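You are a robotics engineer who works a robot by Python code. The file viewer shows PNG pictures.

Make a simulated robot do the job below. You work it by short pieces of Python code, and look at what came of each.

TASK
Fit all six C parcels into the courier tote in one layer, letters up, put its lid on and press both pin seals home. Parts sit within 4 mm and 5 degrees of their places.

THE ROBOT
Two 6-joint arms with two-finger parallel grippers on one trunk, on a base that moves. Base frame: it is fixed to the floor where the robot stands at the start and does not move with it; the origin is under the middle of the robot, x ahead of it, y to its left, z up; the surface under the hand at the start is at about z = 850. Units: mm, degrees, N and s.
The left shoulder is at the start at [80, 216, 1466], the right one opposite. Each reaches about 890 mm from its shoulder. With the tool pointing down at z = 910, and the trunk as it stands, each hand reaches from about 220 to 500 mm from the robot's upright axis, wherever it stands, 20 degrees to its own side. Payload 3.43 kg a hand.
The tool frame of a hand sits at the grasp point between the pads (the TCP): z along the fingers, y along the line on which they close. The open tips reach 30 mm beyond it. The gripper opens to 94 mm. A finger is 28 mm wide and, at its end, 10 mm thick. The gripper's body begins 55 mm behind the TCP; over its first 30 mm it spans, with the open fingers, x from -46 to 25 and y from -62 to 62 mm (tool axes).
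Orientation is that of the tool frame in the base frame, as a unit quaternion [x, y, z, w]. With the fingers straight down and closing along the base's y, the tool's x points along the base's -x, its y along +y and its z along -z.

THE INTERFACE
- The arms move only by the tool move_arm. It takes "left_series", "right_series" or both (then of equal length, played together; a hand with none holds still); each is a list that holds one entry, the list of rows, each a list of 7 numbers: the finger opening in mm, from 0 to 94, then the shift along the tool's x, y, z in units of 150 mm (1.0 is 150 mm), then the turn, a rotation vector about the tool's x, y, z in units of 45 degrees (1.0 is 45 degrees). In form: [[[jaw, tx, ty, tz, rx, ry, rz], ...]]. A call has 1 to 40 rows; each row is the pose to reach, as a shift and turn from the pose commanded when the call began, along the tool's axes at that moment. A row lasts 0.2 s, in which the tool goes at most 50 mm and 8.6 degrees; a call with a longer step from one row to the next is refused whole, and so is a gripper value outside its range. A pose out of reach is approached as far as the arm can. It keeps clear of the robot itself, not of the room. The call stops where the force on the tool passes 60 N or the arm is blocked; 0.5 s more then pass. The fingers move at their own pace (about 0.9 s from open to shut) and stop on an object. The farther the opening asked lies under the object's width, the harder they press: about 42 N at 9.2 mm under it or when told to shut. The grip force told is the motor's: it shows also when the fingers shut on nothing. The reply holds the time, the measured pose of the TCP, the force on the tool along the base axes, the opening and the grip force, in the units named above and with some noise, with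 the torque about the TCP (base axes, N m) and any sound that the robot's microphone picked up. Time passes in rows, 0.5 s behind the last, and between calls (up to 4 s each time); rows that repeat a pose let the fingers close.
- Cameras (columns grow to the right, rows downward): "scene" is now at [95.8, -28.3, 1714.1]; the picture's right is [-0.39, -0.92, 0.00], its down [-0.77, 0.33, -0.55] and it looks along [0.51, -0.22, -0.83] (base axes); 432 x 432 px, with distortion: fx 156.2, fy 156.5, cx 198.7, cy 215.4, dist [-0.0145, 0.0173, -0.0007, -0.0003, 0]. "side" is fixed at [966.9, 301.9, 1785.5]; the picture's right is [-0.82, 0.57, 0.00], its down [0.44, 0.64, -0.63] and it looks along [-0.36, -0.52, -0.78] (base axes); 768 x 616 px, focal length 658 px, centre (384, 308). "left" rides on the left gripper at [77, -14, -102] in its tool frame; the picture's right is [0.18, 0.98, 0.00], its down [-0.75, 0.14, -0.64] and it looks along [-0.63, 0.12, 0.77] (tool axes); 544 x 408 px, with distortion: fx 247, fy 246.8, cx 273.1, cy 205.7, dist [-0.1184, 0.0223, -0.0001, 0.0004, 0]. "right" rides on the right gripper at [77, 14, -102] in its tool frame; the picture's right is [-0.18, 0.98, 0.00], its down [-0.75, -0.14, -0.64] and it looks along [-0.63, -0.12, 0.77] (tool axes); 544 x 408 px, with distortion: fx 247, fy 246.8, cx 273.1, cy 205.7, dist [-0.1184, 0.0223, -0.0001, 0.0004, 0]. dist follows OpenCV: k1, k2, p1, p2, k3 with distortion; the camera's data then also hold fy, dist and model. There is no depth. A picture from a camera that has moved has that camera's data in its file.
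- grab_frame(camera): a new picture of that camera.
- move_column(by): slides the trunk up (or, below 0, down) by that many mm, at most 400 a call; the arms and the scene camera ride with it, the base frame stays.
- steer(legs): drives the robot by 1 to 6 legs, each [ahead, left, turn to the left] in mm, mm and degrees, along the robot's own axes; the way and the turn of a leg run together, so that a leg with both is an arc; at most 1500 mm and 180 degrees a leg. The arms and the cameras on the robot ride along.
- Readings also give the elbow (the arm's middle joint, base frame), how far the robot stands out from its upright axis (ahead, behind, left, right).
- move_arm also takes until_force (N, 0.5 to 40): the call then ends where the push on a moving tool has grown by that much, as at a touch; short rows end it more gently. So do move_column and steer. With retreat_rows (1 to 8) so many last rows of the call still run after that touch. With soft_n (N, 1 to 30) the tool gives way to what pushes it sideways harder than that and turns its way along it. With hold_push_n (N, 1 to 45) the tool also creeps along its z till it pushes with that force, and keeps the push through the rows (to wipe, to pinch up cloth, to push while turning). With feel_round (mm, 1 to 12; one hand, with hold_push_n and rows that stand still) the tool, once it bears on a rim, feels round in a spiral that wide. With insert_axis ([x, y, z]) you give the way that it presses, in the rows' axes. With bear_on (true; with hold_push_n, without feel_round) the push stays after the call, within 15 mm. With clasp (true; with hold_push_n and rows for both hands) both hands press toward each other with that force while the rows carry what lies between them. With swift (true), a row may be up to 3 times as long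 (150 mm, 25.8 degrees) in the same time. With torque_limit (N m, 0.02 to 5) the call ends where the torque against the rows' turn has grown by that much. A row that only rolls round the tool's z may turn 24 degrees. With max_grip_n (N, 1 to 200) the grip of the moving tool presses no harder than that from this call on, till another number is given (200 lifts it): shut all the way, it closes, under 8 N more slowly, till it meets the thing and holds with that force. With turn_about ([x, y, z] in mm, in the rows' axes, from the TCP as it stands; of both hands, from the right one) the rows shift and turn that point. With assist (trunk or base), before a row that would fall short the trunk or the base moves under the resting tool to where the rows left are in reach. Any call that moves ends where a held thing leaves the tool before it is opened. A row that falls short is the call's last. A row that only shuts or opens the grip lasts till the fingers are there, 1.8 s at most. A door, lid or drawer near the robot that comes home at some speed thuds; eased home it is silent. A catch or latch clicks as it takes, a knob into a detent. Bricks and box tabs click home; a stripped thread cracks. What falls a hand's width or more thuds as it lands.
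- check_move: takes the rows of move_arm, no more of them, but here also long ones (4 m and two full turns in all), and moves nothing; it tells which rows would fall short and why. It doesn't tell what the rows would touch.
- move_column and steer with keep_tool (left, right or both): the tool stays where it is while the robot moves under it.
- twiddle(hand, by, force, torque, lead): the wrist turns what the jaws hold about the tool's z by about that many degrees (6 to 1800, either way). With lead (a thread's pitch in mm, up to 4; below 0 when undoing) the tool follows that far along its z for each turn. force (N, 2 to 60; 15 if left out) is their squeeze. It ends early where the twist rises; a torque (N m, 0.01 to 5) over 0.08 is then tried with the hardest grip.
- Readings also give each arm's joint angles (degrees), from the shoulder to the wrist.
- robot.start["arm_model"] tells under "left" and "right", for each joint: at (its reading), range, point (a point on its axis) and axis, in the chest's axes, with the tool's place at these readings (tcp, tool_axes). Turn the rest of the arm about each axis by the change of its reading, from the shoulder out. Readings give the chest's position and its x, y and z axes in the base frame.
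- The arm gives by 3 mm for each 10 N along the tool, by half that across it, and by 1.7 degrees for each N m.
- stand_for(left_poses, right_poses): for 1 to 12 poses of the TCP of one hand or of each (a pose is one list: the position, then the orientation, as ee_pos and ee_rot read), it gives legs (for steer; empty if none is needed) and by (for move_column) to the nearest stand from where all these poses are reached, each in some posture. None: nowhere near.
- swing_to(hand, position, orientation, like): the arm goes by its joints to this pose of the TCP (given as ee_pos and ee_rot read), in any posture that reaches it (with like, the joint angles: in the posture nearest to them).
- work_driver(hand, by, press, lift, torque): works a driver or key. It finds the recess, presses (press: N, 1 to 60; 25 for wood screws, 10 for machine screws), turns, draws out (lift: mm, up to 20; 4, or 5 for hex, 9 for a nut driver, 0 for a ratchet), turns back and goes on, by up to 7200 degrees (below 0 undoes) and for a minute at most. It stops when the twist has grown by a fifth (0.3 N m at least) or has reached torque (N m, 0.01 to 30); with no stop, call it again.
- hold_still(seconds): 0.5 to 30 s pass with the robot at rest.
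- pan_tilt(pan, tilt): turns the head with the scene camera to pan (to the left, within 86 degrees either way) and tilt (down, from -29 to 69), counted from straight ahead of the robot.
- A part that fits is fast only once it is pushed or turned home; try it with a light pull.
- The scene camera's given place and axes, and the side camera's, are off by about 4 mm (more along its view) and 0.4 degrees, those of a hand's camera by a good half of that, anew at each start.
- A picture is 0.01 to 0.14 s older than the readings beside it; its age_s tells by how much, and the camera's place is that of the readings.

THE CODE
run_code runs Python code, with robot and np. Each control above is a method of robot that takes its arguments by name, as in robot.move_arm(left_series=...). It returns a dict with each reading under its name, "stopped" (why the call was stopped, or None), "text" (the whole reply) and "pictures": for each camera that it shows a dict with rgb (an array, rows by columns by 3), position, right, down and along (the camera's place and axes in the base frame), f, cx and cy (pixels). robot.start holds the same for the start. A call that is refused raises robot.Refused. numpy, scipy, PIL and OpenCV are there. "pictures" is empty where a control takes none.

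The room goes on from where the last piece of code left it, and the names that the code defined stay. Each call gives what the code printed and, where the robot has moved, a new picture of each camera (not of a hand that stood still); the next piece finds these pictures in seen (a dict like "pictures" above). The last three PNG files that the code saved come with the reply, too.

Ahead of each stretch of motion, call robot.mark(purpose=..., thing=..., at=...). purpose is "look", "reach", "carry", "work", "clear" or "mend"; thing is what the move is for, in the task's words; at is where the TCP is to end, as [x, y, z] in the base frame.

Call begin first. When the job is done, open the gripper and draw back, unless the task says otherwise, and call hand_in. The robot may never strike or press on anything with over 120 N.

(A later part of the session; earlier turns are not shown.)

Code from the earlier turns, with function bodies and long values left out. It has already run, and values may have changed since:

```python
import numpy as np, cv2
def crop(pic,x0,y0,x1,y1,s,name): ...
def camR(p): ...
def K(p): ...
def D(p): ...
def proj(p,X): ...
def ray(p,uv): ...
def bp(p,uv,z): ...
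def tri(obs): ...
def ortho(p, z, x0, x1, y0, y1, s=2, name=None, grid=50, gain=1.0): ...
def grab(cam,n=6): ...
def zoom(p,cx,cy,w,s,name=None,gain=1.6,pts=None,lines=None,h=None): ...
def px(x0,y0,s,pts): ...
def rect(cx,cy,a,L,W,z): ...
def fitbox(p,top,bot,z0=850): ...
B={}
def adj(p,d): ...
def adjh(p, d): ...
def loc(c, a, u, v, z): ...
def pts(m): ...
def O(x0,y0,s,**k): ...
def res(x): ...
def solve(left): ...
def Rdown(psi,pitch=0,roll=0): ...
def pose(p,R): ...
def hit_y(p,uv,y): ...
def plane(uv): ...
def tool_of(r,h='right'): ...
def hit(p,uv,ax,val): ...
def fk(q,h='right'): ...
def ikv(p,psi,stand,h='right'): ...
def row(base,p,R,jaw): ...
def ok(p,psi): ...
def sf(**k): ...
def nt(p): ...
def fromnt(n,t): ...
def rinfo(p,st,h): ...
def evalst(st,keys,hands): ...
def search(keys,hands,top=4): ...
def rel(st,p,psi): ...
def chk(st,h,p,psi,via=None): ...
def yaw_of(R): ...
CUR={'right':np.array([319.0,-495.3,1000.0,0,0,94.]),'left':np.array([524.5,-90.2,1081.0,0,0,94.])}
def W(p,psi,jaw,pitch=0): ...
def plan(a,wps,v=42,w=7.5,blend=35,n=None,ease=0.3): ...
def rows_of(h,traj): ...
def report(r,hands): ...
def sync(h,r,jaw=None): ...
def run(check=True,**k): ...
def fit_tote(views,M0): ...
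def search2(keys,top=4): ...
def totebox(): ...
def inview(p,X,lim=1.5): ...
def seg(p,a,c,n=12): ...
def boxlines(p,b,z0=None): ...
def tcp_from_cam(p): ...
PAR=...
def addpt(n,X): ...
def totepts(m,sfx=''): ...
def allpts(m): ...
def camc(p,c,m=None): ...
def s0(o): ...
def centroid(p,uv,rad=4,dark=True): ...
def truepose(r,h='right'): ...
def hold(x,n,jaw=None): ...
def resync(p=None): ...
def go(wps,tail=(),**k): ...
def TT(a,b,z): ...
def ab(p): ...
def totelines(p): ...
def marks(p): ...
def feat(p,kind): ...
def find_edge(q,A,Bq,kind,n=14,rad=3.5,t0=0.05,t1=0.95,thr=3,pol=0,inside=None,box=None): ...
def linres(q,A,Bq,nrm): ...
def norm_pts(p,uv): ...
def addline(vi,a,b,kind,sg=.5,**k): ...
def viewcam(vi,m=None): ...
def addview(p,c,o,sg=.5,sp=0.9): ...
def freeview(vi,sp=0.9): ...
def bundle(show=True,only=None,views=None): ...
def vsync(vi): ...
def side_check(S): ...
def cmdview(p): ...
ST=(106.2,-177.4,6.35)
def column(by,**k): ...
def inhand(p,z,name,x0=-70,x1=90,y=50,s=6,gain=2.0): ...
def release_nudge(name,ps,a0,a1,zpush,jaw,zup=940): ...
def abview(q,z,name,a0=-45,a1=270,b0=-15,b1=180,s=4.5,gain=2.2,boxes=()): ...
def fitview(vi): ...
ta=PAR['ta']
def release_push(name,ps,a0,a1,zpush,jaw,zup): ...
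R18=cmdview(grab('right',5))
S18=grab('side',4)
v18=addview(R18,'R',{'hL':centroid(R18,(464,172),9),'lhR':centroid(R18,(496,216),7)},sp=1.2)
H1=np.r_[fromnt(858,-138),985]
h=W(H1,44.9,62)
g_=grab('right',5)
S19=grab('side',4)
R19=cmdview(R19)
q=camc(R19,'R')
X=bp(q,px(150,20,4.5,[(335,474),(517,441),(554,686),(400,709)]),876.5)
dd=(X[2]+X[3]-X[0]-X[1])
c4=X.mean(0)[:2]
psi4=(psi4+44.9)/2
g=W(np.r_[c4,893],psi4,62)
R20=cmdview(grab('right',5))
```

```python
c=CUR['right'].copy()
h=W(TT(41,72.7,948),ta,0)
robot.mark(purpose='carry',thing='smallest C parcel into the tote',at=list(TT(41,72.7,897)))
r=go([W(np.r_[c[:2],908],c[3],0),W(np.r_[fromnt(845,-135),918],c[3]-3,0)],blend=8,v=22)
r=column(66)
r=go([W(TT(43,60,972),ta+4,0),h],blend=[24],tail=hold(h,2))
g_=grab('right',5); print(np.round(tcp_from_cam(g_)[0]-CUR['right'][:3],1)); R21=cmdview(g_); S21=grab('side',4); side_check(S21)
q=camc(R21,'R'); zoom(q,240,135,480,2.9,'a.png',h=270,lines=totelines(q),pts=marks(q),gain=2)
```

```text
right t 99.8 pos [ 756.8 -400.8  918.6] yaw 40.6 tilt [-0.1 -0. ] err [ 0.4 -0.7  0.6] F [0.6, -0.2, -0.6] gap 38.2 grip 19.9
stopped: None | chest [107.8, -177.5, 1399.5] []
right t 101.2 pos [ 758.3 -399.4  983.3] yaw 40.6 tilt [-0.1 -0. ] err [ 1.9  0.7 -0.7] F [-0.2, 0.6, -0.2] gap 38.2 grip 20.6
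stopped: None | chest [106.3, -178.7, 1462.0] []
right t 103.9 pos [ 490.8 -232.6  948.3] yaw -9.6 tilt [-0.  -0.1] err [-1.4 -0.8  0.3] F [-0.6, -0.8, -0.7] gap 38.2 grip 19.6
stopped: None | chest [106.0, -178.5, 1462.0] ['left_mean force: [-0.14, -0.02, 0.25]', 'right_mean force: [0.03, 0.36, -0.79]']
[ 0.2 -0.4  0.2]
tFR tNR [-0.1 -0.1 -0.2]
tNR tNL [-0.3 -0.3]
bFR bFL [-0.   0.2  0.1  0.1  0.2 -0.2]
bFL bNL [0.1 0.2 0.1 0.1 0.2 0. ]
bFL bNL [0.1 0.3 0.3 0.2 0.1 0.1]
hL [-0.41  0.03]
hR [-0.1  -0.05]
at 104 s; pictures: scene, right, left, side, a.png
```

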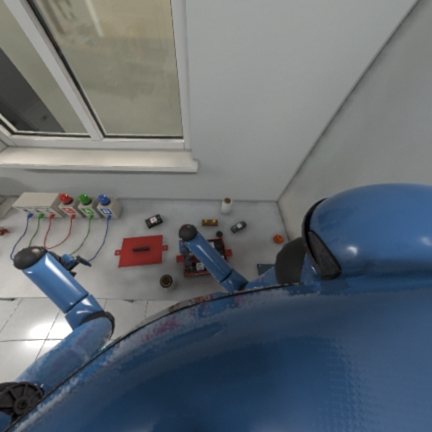

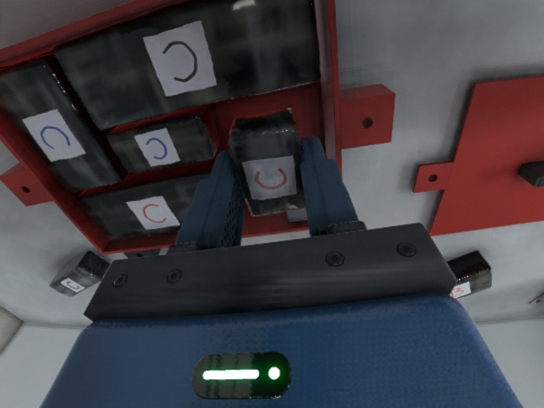

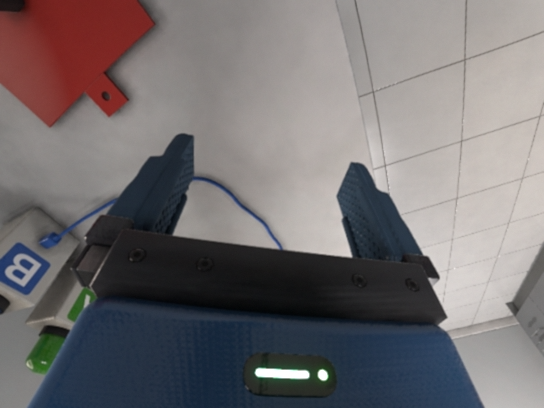

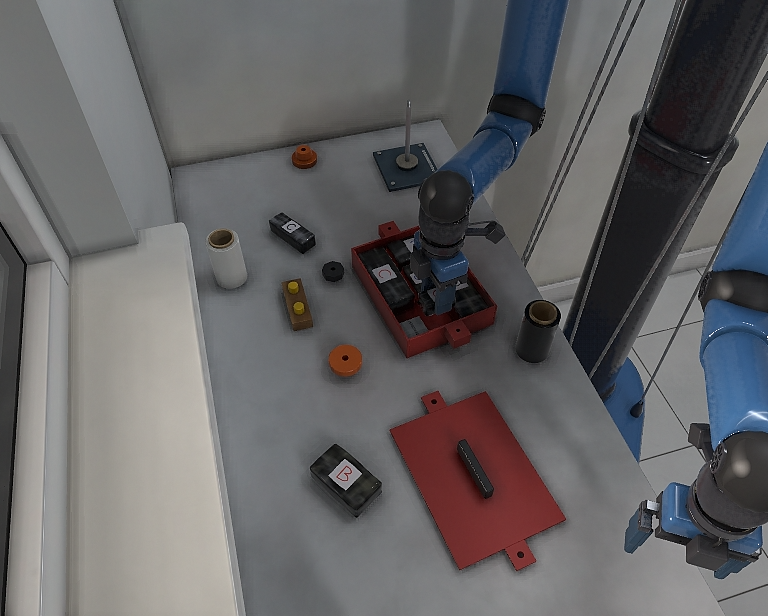

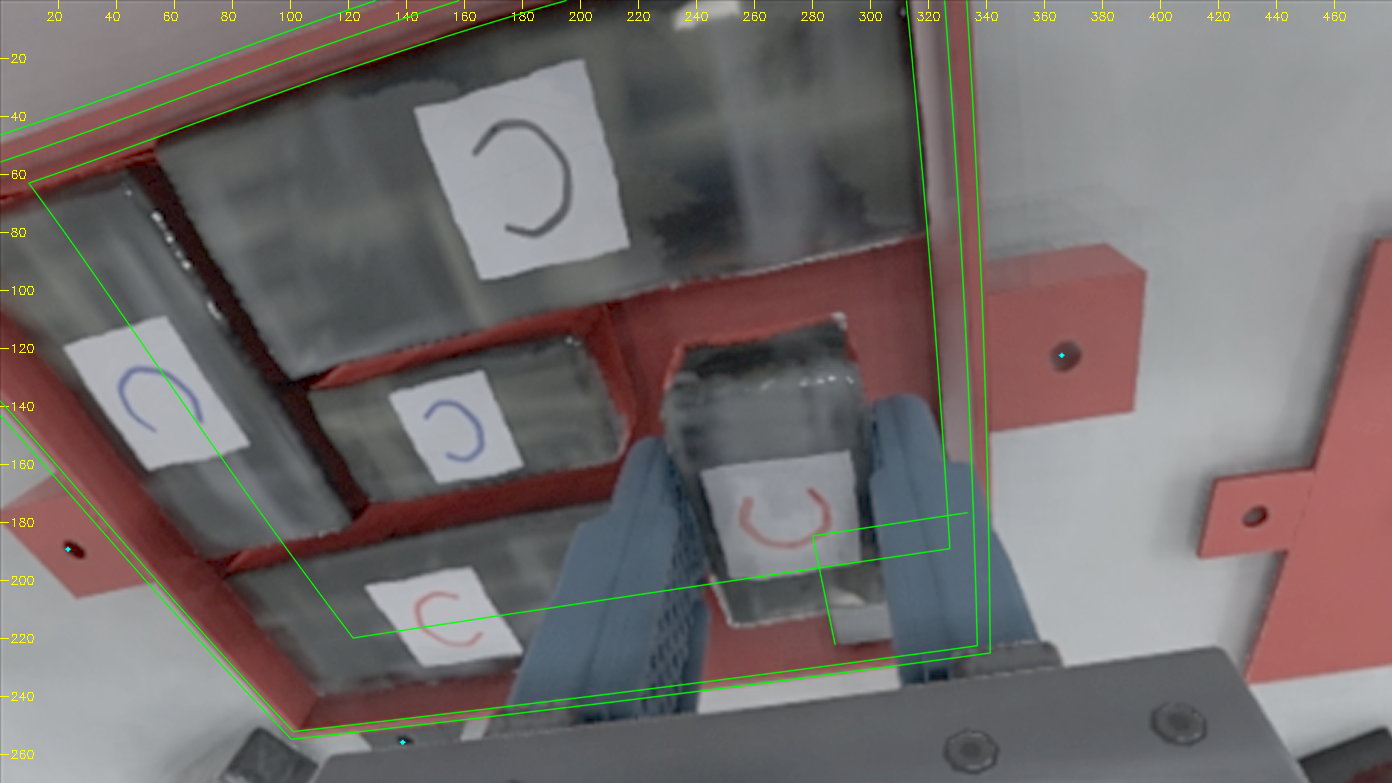

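```python
v21=addview(R21,'R',{'hR':centroid(R21,(25.5,189.4),7),'hL':centroid(R21,(367.2,122.5),8),'lhR':centroid(R21,(432.5,177.8),7)},sp=1.5)
fitview(v21)
addline(v21,'tFL','tNL','red',n=30,box=(0,544,0,85)); addline(v21,'tFR','tFL','red',n=40,box=(245,305,0,300))
fitview(v21); vsync(v21)
abview(viewcam(v21),881,'a.png',a0=-20,a1=240)
e=W(TT(41,72.7,896.8),ta,0)
robot.mark(purpose='carry',thing='smallest C parcel into the tote',at=list(e[:3]))
r=go([W(TT(41,72.7,944),ta,0),e],blend=2,v=6,tail=hold(e,2),until_force=6)
```

```text
V17_0 -0.85(0.4), V17_1 -0.93(0.4), V17_2 0.46(0.4), V17_3 -0.03(0.1), V17_4 0.01(0.1), V17_5 -0.06(0.1)
rms 0.5704976313135839 []
17 tFL tNL [-0.4 -0.4 -0.4 -0.7 -0.6 -0.7 -0.7]
17 tFR tFL [-0.2 -0.  -0.2 -0.1 -0.2 -0.1  0.1  0.1  0.2  0.2]
V17_0 -0.75(0.4), V17_1 -0.65(0.3), V17_2 0.46(0.4), V17_3 -0.05(0.1), V17_4 0.02(0.1), V17_5 -0.08(0.1)
rms 0.5414430161355139 []
true [ 491.4 -232.7  948.5] yaw -9.46 tilt [-0.02 -0.05] diff [-0.8 -0.8  0.5] -0.08
ab [42.  73.4]
right t 107.1 pos [ 492.3 -229.2  898.2] yaw -9.6 tilt [-0.1  0. ] err [0.1 2.6 1.4] F [-0.5, -0.6, 3.9] gap 38.2 grip 20.0
stopped: None | chest [105.3, -176.7, 1462.9] ['left_mean force: [-0.35, 0.08, -0.16]', 'right_mean force: [-1.27, 0.14, 3.89]']
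at 107 s; pictures: scene, right, side, a.png
```

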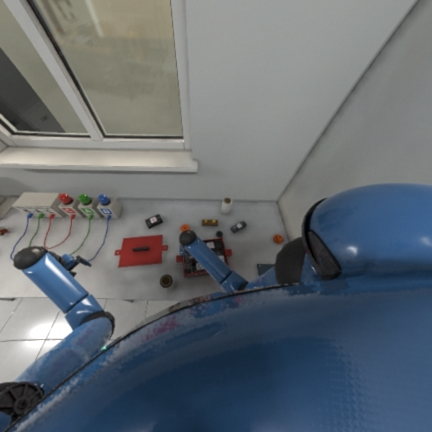

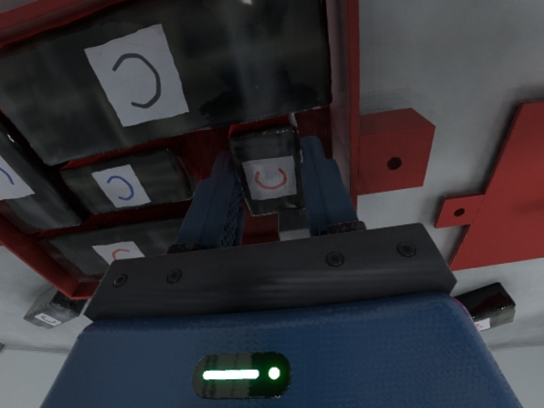

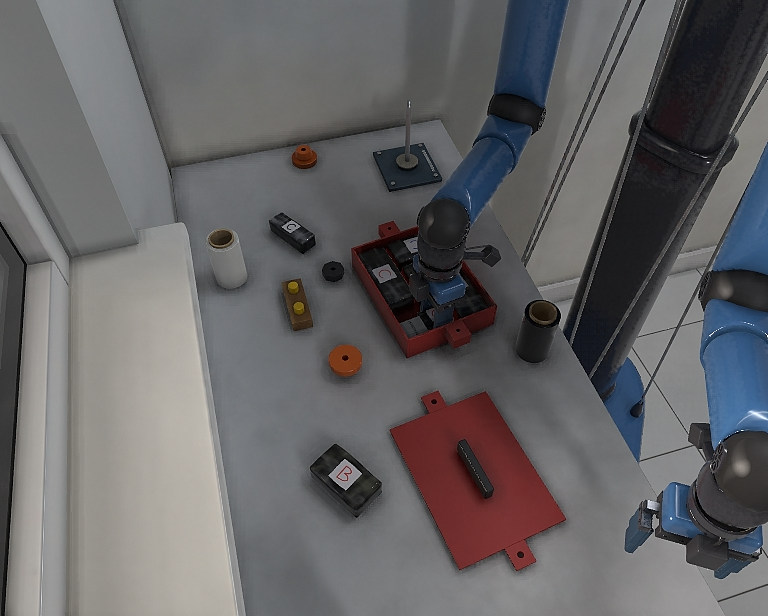

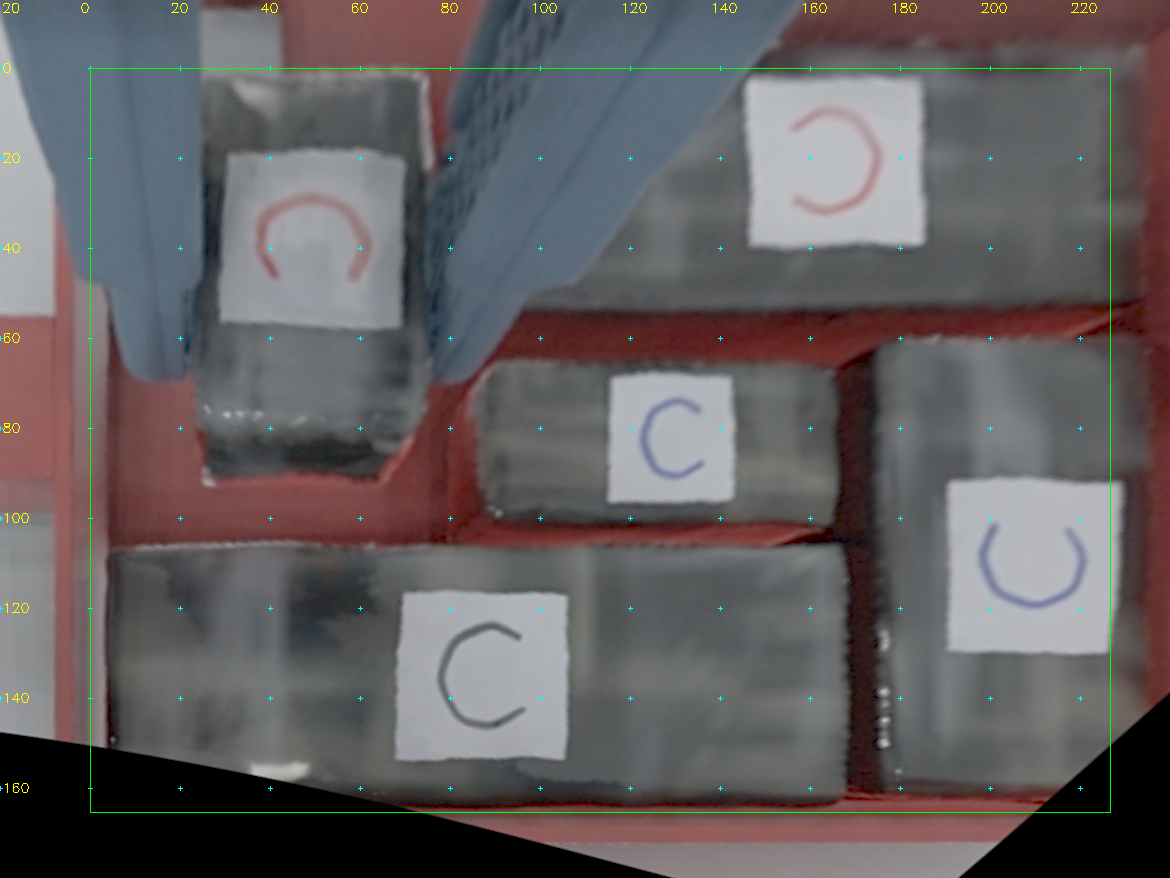

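```python
R22=cmdview(grab('right',5))
v22=addview(R22,'R',{'hL':centroid(R22,(394,163),10),'lhR':centroid(R22,(459,212),8)},sp=1.5)
fitview(v22)
addline(v22,'tFL','tNL','red',n=30,box=(0,544,0,105)); addline(v22,'tFR','tNR','red',n=30,box=(0,544,235,290))
fitview(v22); vsync(v22)
abview(viewcam(v22),878,'a.png',a0=-20,a1=180,b0=30,b1=130,s=7)
```

```text
V18_0 1.23(0.8), V18_1 1.79(0.5), V18_2 0.55(1.0), V18_3 -0.00(0.1), V18_4 -0.00(0.1), V18_5 -0.01(0.1)
rms 0.5798780208254454 []
18 tFL tNL [-0.3 -0.5 -0.5 -0.6 -0.8 -0.7 -0.8]
18 tFR tNR [1.1 1.2 1.4 1.4 1.5 1.6 1.7 1.8 1.9]
V18_0 0.97(0.4), V18_1 1.97(0.2), V18_2 1.14(0.3), V18_3 -0.07(0.1), V18_4 0.03(0.1), V18_5 -0.06(0.1)
rms 0.5622150111114013 []
true [ 493.1 -230.1  897.9] yaw -9.44 tilt [-0.03 -0.07] diff [0.9 1.8 1.1] -0.06
ab [39.1 72.1]
at 107 s; pictures: a.png
```

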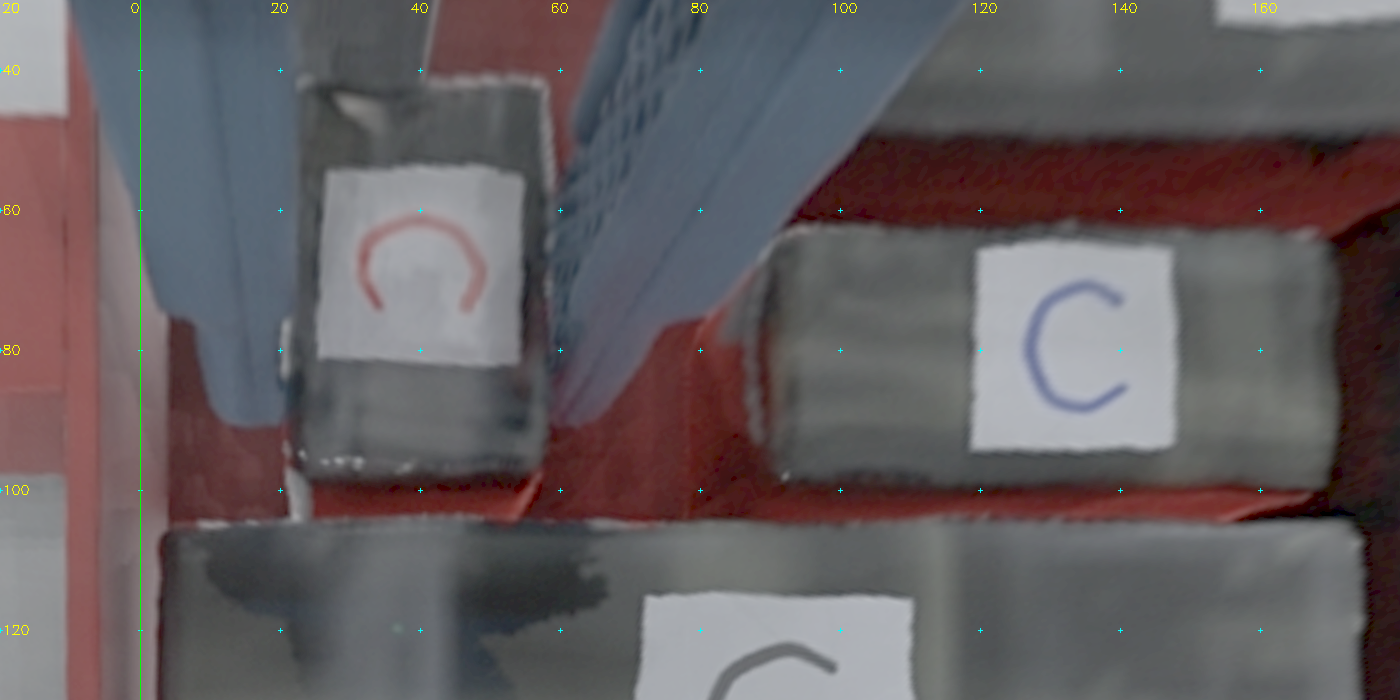

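```python
r=release_push('smallest C parcel',ta,(71.8,72.5),(49.4,72.5),897,43.5,921)
R23=cmdview(grab('right',5)); S23=grab('side',4); side_check(S23)
v23=addview(R23,'R',{'hL':centroid(R23,proj(camc(R23,'R'),allpts(PAR)['hL'])[0],11),'lhR':centroid(R23,proj(camc(R23,'R'),allpts(PAR)['lhR'])[0],8)},sp=1.5)
fitview(v23)
addline(v23,'tFL','tNL','red',n=30,box=(0,544,0,105)); addline(v23,'tFR','tNR','red',n=30,box=(0,544,235,280))
fitview(v23); vsync(v23)
abview(viewcam(v23),880,'a.png',a0=-20,a1=180,b0=30,b1=130,s=7)
```

```text
right t 109.6 pos [ 487.2 -261.2  920.1] yaw -9.6 tilt [-0.4 -0.1] err [-0.2  1.1 -0.9] F [-0.2, 3.2, 0.6] gap 37.9 grip 17.4
stopped: None | chest [106.8, -177.0, 1462.4] []
right t 110.8 pos [ 488.2 -262.8  917.6] yaw -9.6 tilt [-0.2 -0.1] err [ -2.8 -22.6  20.6] F [-0.6, 1.7, 0.5] gap 37.9 grip 16.9
stopped: stopped in row 3 (right hand): the force on the tool changed by as much as was asked; the commanded pose now lies on the row's line, as far along as the tool got | chest [106.7, -177.2, 1462.3] []
tNR tNL [0.2 0.4 0.7 1.3]
bFR bFL [-0.7 -0.2  0.3  0.8  1.1  0.9]
bFL bNL [-2.8 -2.8 -2.7 -2.6 -2.6 -2.7]
hL [-2.77 -2.21]
hR [-0.95 -2.5 ]
V19_0 -1.96(1.0), V19_1 4.91(0.9), V19_2 0.36(1.4), V19_3 -0.01(0.1), V19_4 -0.01(0.1), V19_5 -0.10(0.1)
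rms 1.160577595207897 [(19, 'lhR', [-5.0, 1.8])]
19 tFR tNR [-3.9 -3.7 -3.3 -3.3 -3.  -3.  -2.7 -2.6 -2.4]
V19_0 -0.95(0.5), V19_1 5.65(0.5), V19_2 -1.08(0.4), V19_3 0.01(0.1), V19_4 0.01(0.1), V19_5 -0.08(0.1)
rms 1.1409461506619984 [(19, 'lhR', [-4.8, 2.3])]
true [ 487.2 -257.2  916.5] yaw -9.73 tilt [-0.01  0.01] diff [-1.   5.6 -1.1] -0.08
ab [66.9 73.5]
at 111 s; pictures: scene, right, side, a.png
```

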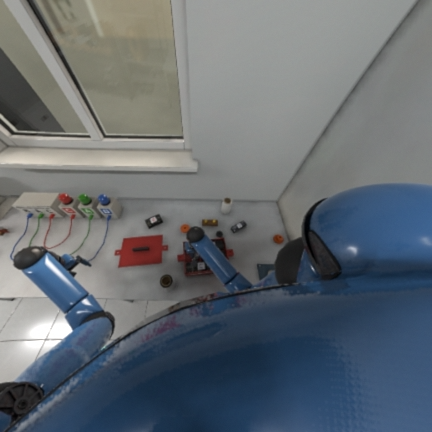

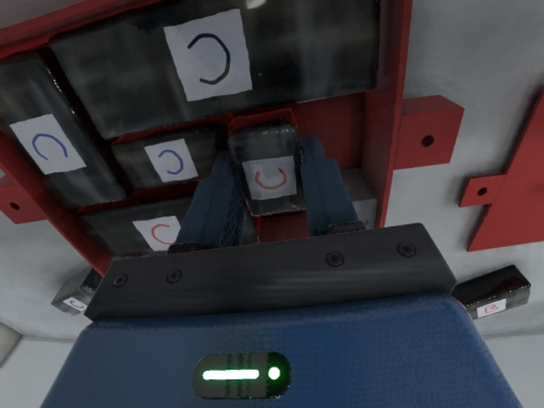

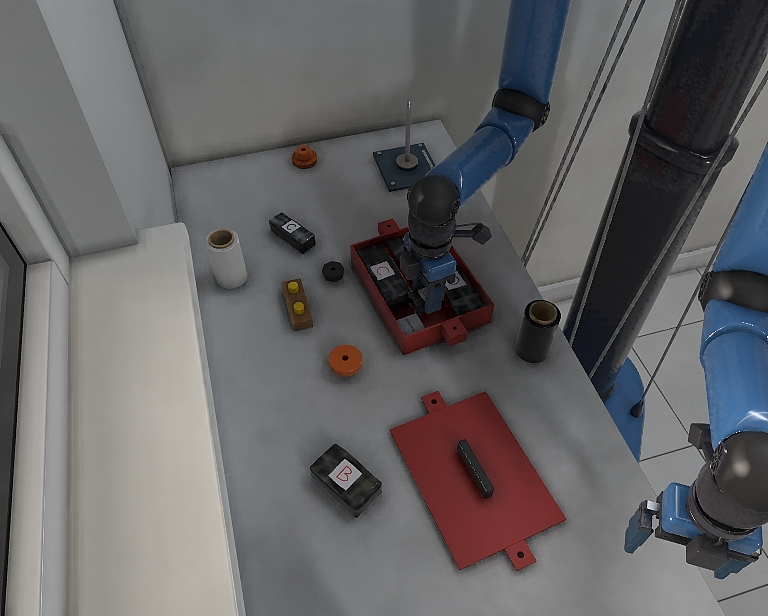

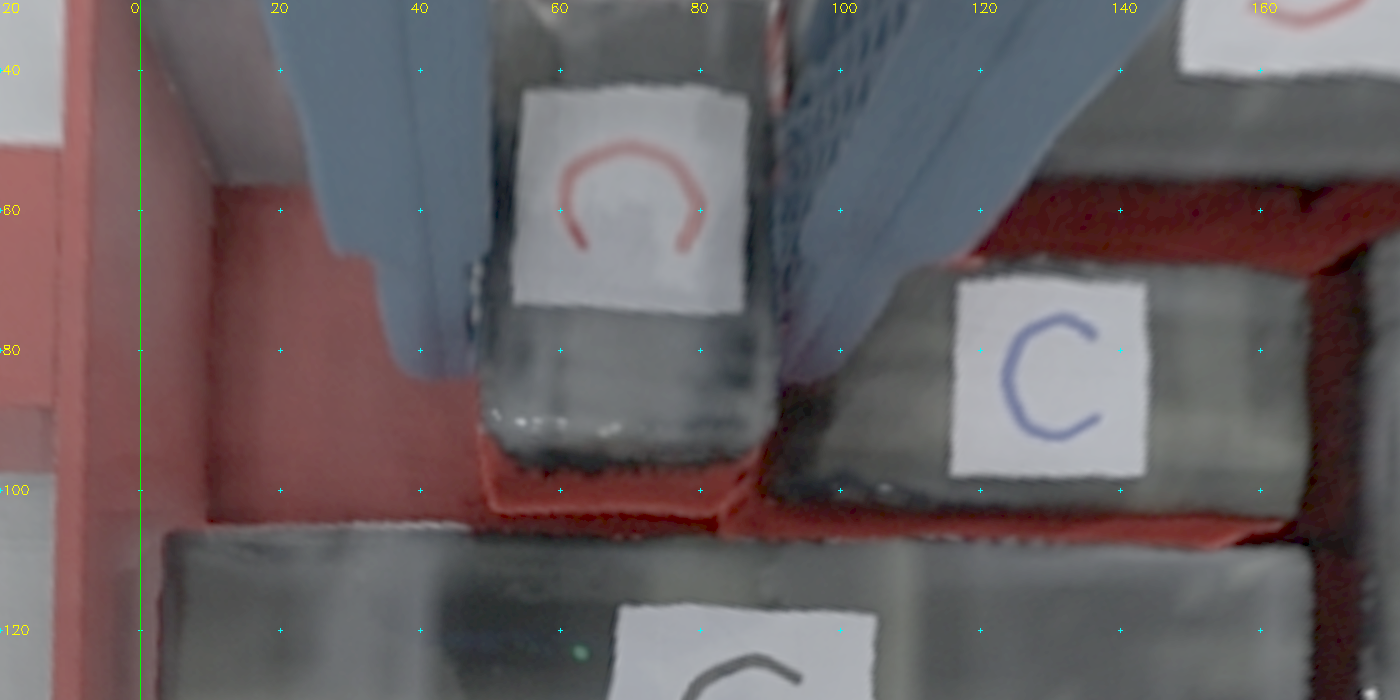

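```python
print(r['text'])
zoom(S23,425,285,170,7,'a.png',h=160,gain=2)
zoom(R23,272,135,544,2.6,'b.png',h=270,gain=2)
```

```text
t: 110.8
left_ee_pos: [527.1, 284.1, 1001.4]
left_ee_rot: [-0.329, 0.944, 0.0, 0.001]
left_wrist_force: [-0.2, 0.0, 0.3]
left_torque: [0.03, 0.03, -0.04]
left_finger_gap: 94.0
left_finger_force: 0.0
left_joint angles: [26.8, 14.4, 0.0, 97.6, 0.1, -112.0, 5.3]
left_elbow: [269.1, 115.6, 1120.6]
right_ee_pos: [488.2, -262.8, 917.6]
right_ee_rot: [0.084, 0.996, -0.001, -0.002]
right_wrist_force: [-0.6, 1.7, 0.5]
right_torque: [0.02, 0.02, -0.02]
right_finger_gap: 37.9
right_finger_force: 16.9
right_joint angles: [-16.9, -8.3, 0.0, 109.2, 0.1, -101.2, 32.9]
right_elbow: [197.0, -389.5, 1098.2]
right joints allow a turn about the tool's z of: [140.0, -200.0]
trunk travel left (down, up): [-795.0, 45.0]
robot x, y, heading: [108.7, -177.9, 6.2]
stands out: [519.0, 404.0, 472.0, 356.0]
chest position: [106.7, -177.2, 1462.3]
chest axes: [[0.9938, 0.111, 0.0001], [-0.111, 0.9938, -0.0005], [-0.0002, 0.0005, 1.0]]
head pan, tilt: [-23.2, 56.5]
stopped in row 3 (right hand): the force on the tool changed by as much as was asked; the commanded pose now lies on the row's line, as far along as the tool got
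at 111 s; pictures: a.png, b.png
```

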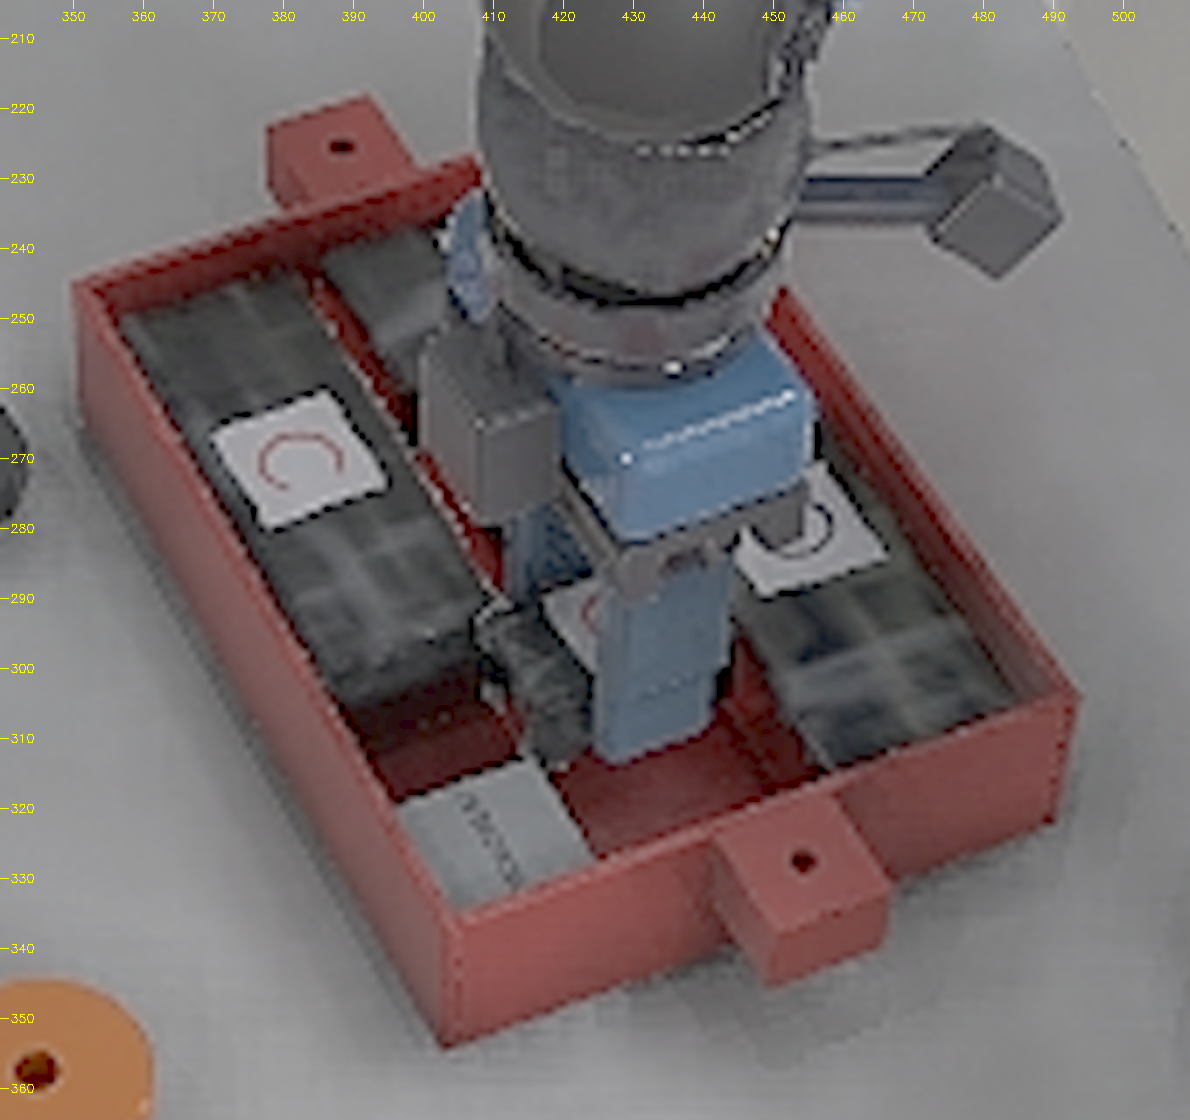

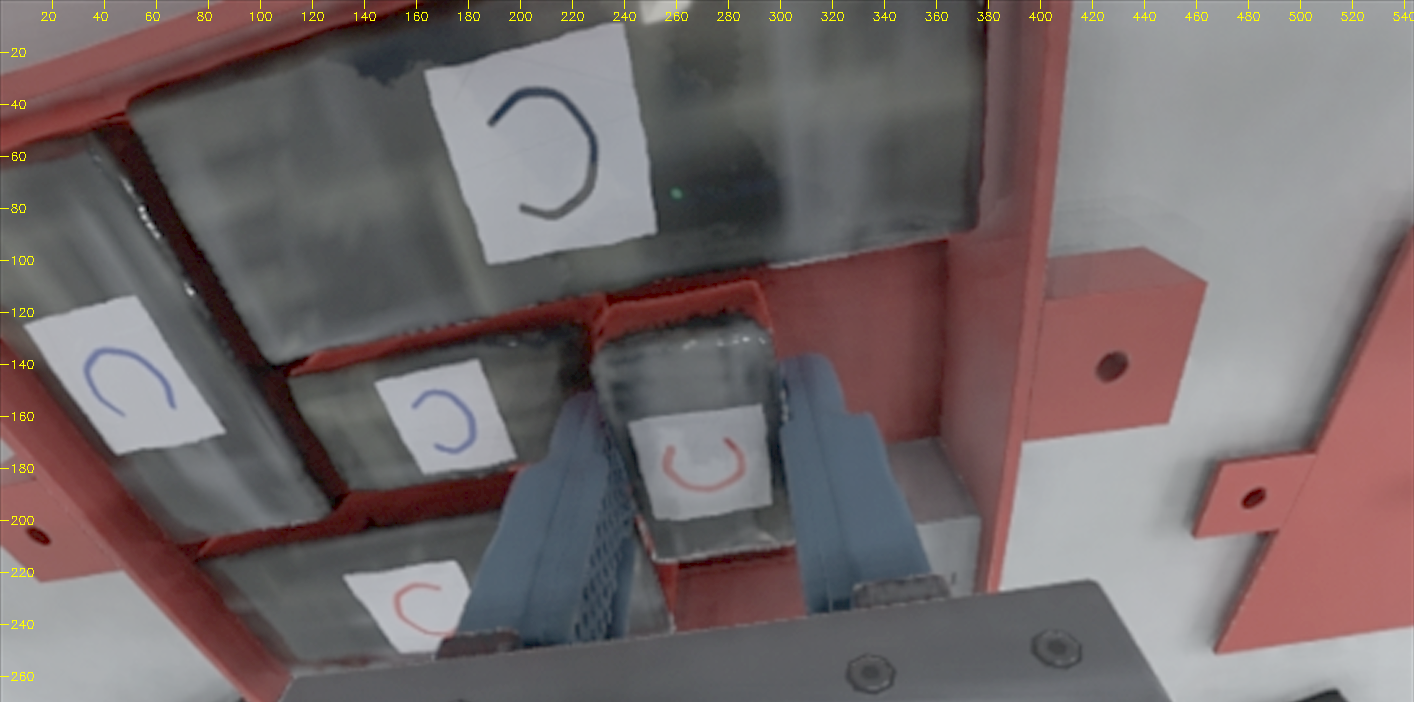

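```python
def vkeys(vi): return ['V%d_%d'%(vi,i) for i in range(6)]
def sideview(S,holes=('hL','hR'),edges=None,guess=None):
    q=camc(S,'S'); Q=allpts(PAR); o={}
    for k in holes:
        u=proj(q,Q[k])[0] if guess is None else guess[k]; u=centroid(S,u,4); o[k]=centroid(S,u,4)
    return addview(S,'S',o,sg=.3)
def sidelines(vi,skip=()):
    for i,(a,b,k) in enumerate([('tFR','tNR',dict(t1=.36)),('tNR','tNL',dict(t0=.5)),('bFR','bFL',{}),('bFL','bNL',dict(t1=.38)),('bFL','bNL',dict(t0=.8))]):
        if i not in skip: addline(vi,a,b,'red',n=6,rad=2,sg=.3,**k)
vs=sideview(S23,guess={'hL':(454.3,327.3),'hR':(388.4,225.4)})
vh=addview(R23,'R',{'hL':centroid(R23,(427.3,140.7),9),'hR':centroid(R23,(14.5,206),7),'lhR':centroid(R23,(481.6,191),7),**O(0,0,2.6,lFR=(1213,654))},sp=1.2)
T3=['tx','ty','ta']
bundle(only=T3+vkeys(vh),views=[vs,vh],show=False)
sidelines(vs); addline(vh,'tFL','tNL','red',n=30,box=(0,544,0,92)); addline(vh,'tFL','tNL','red',n=40,box=(0,544,175,222)); addline(vh,'tFR','tNR','red',n=30,box=(0,544,228,262))
bundle(only=T3+vkeys(vh),views=[vs,vh]); vsync(vh); ta=PAR['ta']
abview(viewcam(vh),882,'a.png',a0=-20,a1=240)
```

```text
20 tFR tNR [-0.3 -0.3 -0.2 -0.2 -0.2 -0.4]
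20 tNR tNL [-0.1 -0.1 -0.4 -0.3 -0.3 -0.3]
20 bFR bFL [-0.1 -0.1  0.1  0.1  0.1 -0.5]
20 bFL bNL [0.1 0.1 0.  0.2 0.2 0.1]
20 bFL bNL [0.1 0.1 0.  0.1 0.1 0. ]
21 tFL tNL [-0.4 -0.5 -0.5 -0.4 -0.6 -0.7]
21 tFL tNL [-0.1 -0.2 -0.2 -0.2 -0.2 -0.2 -0.1 -0.1 -0.2]
21 tFR tNR [-0.4 -0.2 -0.2 -0.   0.   0.1  0.3]
tx 469.93(0.2), ty -308.41(0.2), ta -10.32(0.1), V21_0 -0.21(0.4), V21_1 0.33(0.4), V21_2 0.64(0.3), V21_3 -0.08(0.1), V21_4 0.06(0.1), V21_5 0.12(0.1)
rms 0.6120179570183432 []
true [ 487.9 -262.5  918.2] yaw -9.52 tilt [-0.06 -0.08] diff [ 0.7 -5.2  1.7] 0.21
ab [64.9 73.3]
at 111 s; pictures: a.png
```

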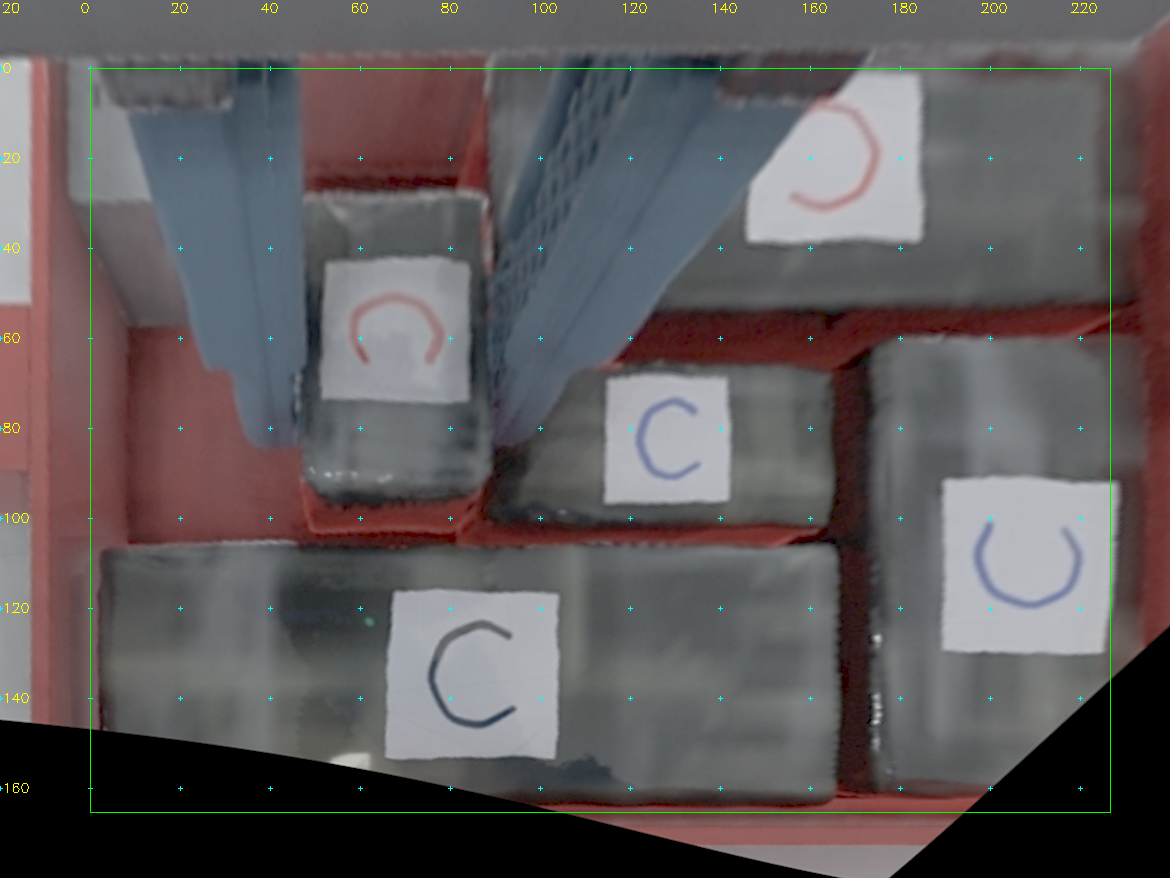

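```python
e=W(TT(40,72.6,897.5),ta,0)
robot.mark(purpose='mend',thing='smallest C parcel back into its slot',at=list(e[:3]))
r=go([W(TT(40,72.6,919),ta,0),e],blend=5,v=7,tail=hold(e,1),until_force=7)
if not r['stopped'] or CUR['right'][2]<900:
    r=go([],tail=hold(CUR['right'],1,44))
R24=cmdview(grab('right',4)); S24=grab('side',3); side_check(S24)
Q=allpts(PAR); v24=addview(R24,'R',{k:centroid(R24,proj(camc(R24,'R'),Q[k])[0],11) for k in('hL','lhR')},sp=1.5)
fitview(v24)
addline(v24,'tFL','tNL','red',n=30,box=(0,544,0,100)); addline(v24,'tFR','tNR','red',n=30,box=(0,544,235,290))
fitview(v24); vsync(v24)
abview(viewcam(v24),879,'a.png',a0=-20,a1=180,b0=30,b1=130,s=7)
```

```text
right t 113.4 pos [ 491.4 -236.9  897.1] yaw -10.0 tilt [-0.1 -0.2] err [-1.7  1.1 -0.4] F [-0.9, -0.5, 0.0] gap 37.9 grip 17.5
stopped: None | chest [106.1, -177.0, 1462.7] []
right t 114.2 pos [ 491.5 -236.9  896.8] yaw -10.0 tilt [-0.1 -0.1] err [-1.6  1.1 -0.7] F [0.3, 0.2, -0.2] gap 44.2 grip 0.1
stopped: None | chest [106.2, -177.0, 1462.7] ['left_mean force: [0.03, 0.03, -0.25]', 'right_mean force: [-0.24, -0.29, 0.42]']
tFR tNR [-0.3 -0.3 -0.3]
tNR tNL [-0.  -0.2 -0.2]
bFR bFL [ 0.1 -0.   0.2  0.2  0.2 -0.5]
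bFL bNL [0.1 0.1 0.1 0.1 0.3 0. ]
bFL bNL [0.2 0.1 0.2 0.2 0.1 0.1]
hL [-0.37  0.12]
hR [-0.23  0.  ]
V22_0 -0.77(0.8), V22_1 0.05(0.4), V22_2 -0.40(1.0), V22_3 0.01(0.1), V22_4 0.03(0.1), V22_5 0.06(0.1)
rms 0.6735292617118678 []
22 tFL tNL [0.6 0.8 0.7 1.  1.2 1.3]
22 tFR tNR [1.5 1.5 1.7 1.8 1.9 2.2 2.2 2.4 2.6 2.7]
V22_0 -1.37(0.4), V22_1 -0.32(0.2), V22_2 0.42(0.3), V22_3 -0.02(0.1), V22_4 0.05(0.1), V22_5 0.09(0.1)
rms 0.6512797890771933 []
true [ 491.6 -238.3  897.9] yaw -10.23 tilt [-0.05 -0.02] diff [-1.4 -0.2  0.4] 0.09
ab [40.5 73.9]
at 114 s; pictures: scene, right, side, a.png
```

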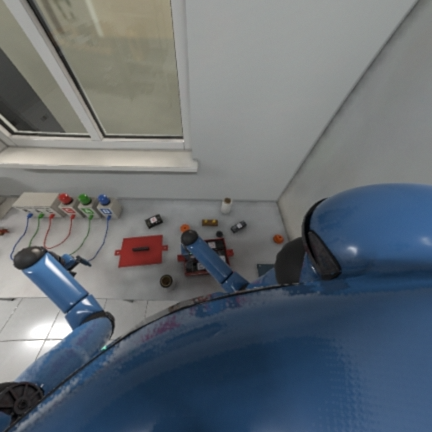

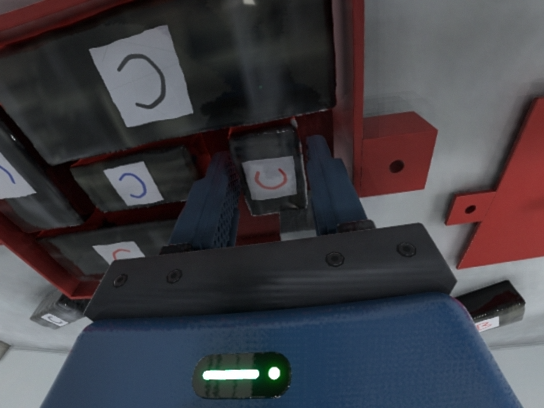

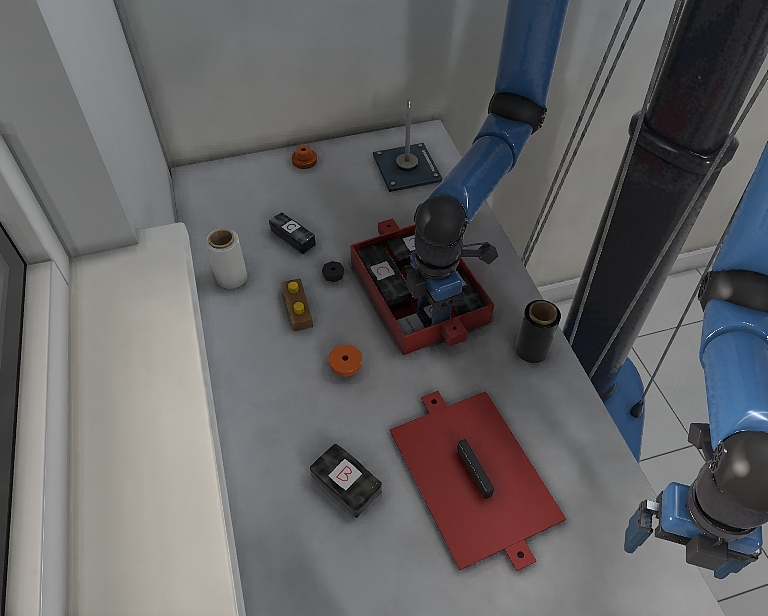

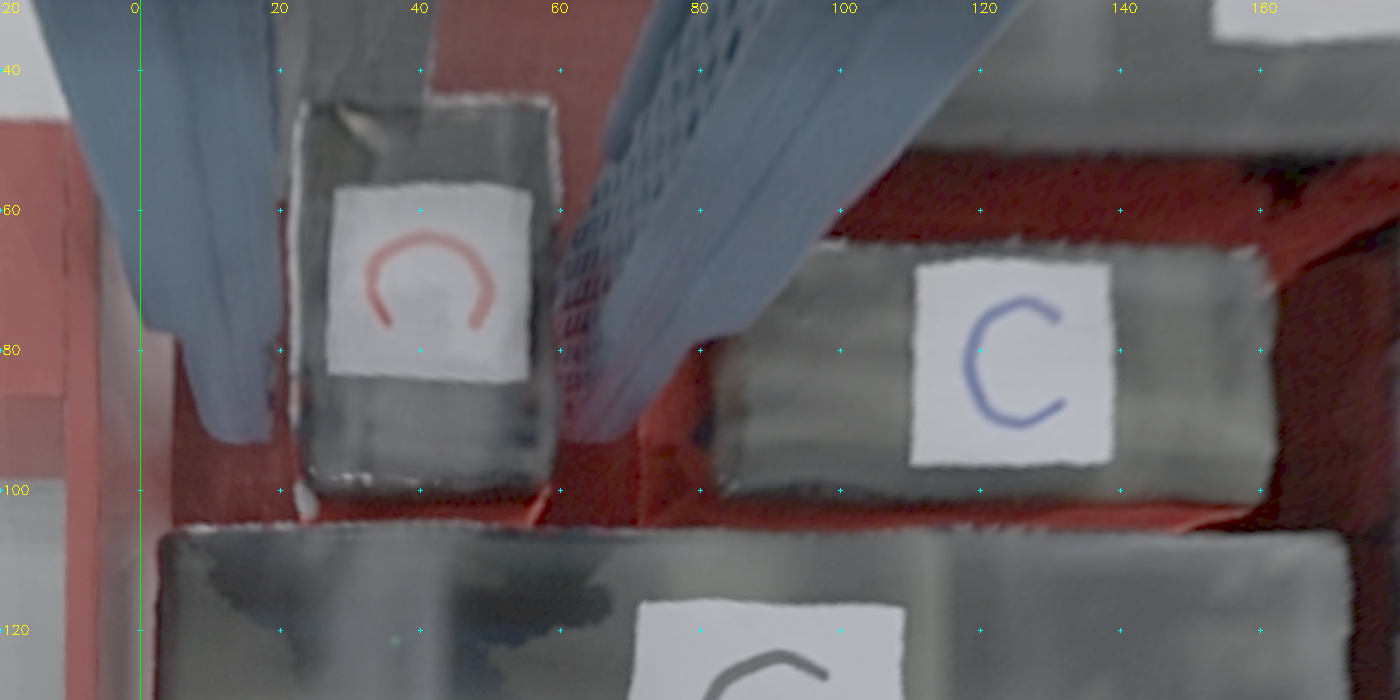

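```python
robot.mark(purpose='mend',thing='medium C parcel back into its place',at=list(TT(46.3,76,898)))
p1=W(TT(42.7,75,898),ta,44); p2=W(TT(45.6,76,898),ta,51); p3=W(TT(46.3,76,898),ta,58)
r=run(right=[p1]+hold(p1,1,51)+[p2]+hold(p2,1,58)+[p3]+hold(p3,1))
R25=cmdview(grab('right',4))
Q=allpts(PAR); v25=addview(R25,'R',{k:centroid(R25,proj(camc(R25,'R'),Q[k])[0],11) for k in('hL','lhR')},sp=1.)
fitview(v25)
addline(v25,'tFL','tNL','red',n=30,box=(0,544,0,100)); addline(v25,'tFR','tNR','red',n=30,box=(0,544,235,290))
fitview(v25); vsync(v25)
abview(viewcam(v25),885,'a.png',a0=-20,a1=180,b0=30,b1=130,s=7)
```

```text
right t 116.1 pos [ 489.3 -245.   896.6] yaw -10.1 tilt [-0.2 -0.2] err [ 0.7 -1.4 -1.4] F [-0.7, 0.2, 0.0] gap 58.2 grip 0.1
stopped: None | chest [106.2, -176.9, 1462.7] []
V23_0 -0.03(0.7), V23_1 -0.85(0.4), V23_2 -1.05(0.8), V23_3 -0.04(0.1), V23_4 0.06(0.1), V23_5 0.03(0.1)
rms 0.6850246118892176 []
23 tFL tNL [-0.1 -0.1  0.1  0.1  0.3  0.4]
23 tFR tNR [-0.9 -0.9 -0.7 -0.6 -0.6 -0.4 -0.4 -0.3 -0.2 -0.1 -0.5]
V23_0 0.10(0.4), V23_1 -0.88(0.2), V23_2 -1.22(0.3), V23_3 -0.02(0.1), V23_4 0.07(0.1), V23_5 0.06(0.1)
rms 0.6553252130184504 []
true [ 488.6 -244.5  896.7] yaw -10.27 tilt [-0.07 -0.02] diff [ 0.  -0.8 -1.3] 0.06
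ab [47.1 75.8]
at 116 s; pictures: scene, right, side, a.png
```

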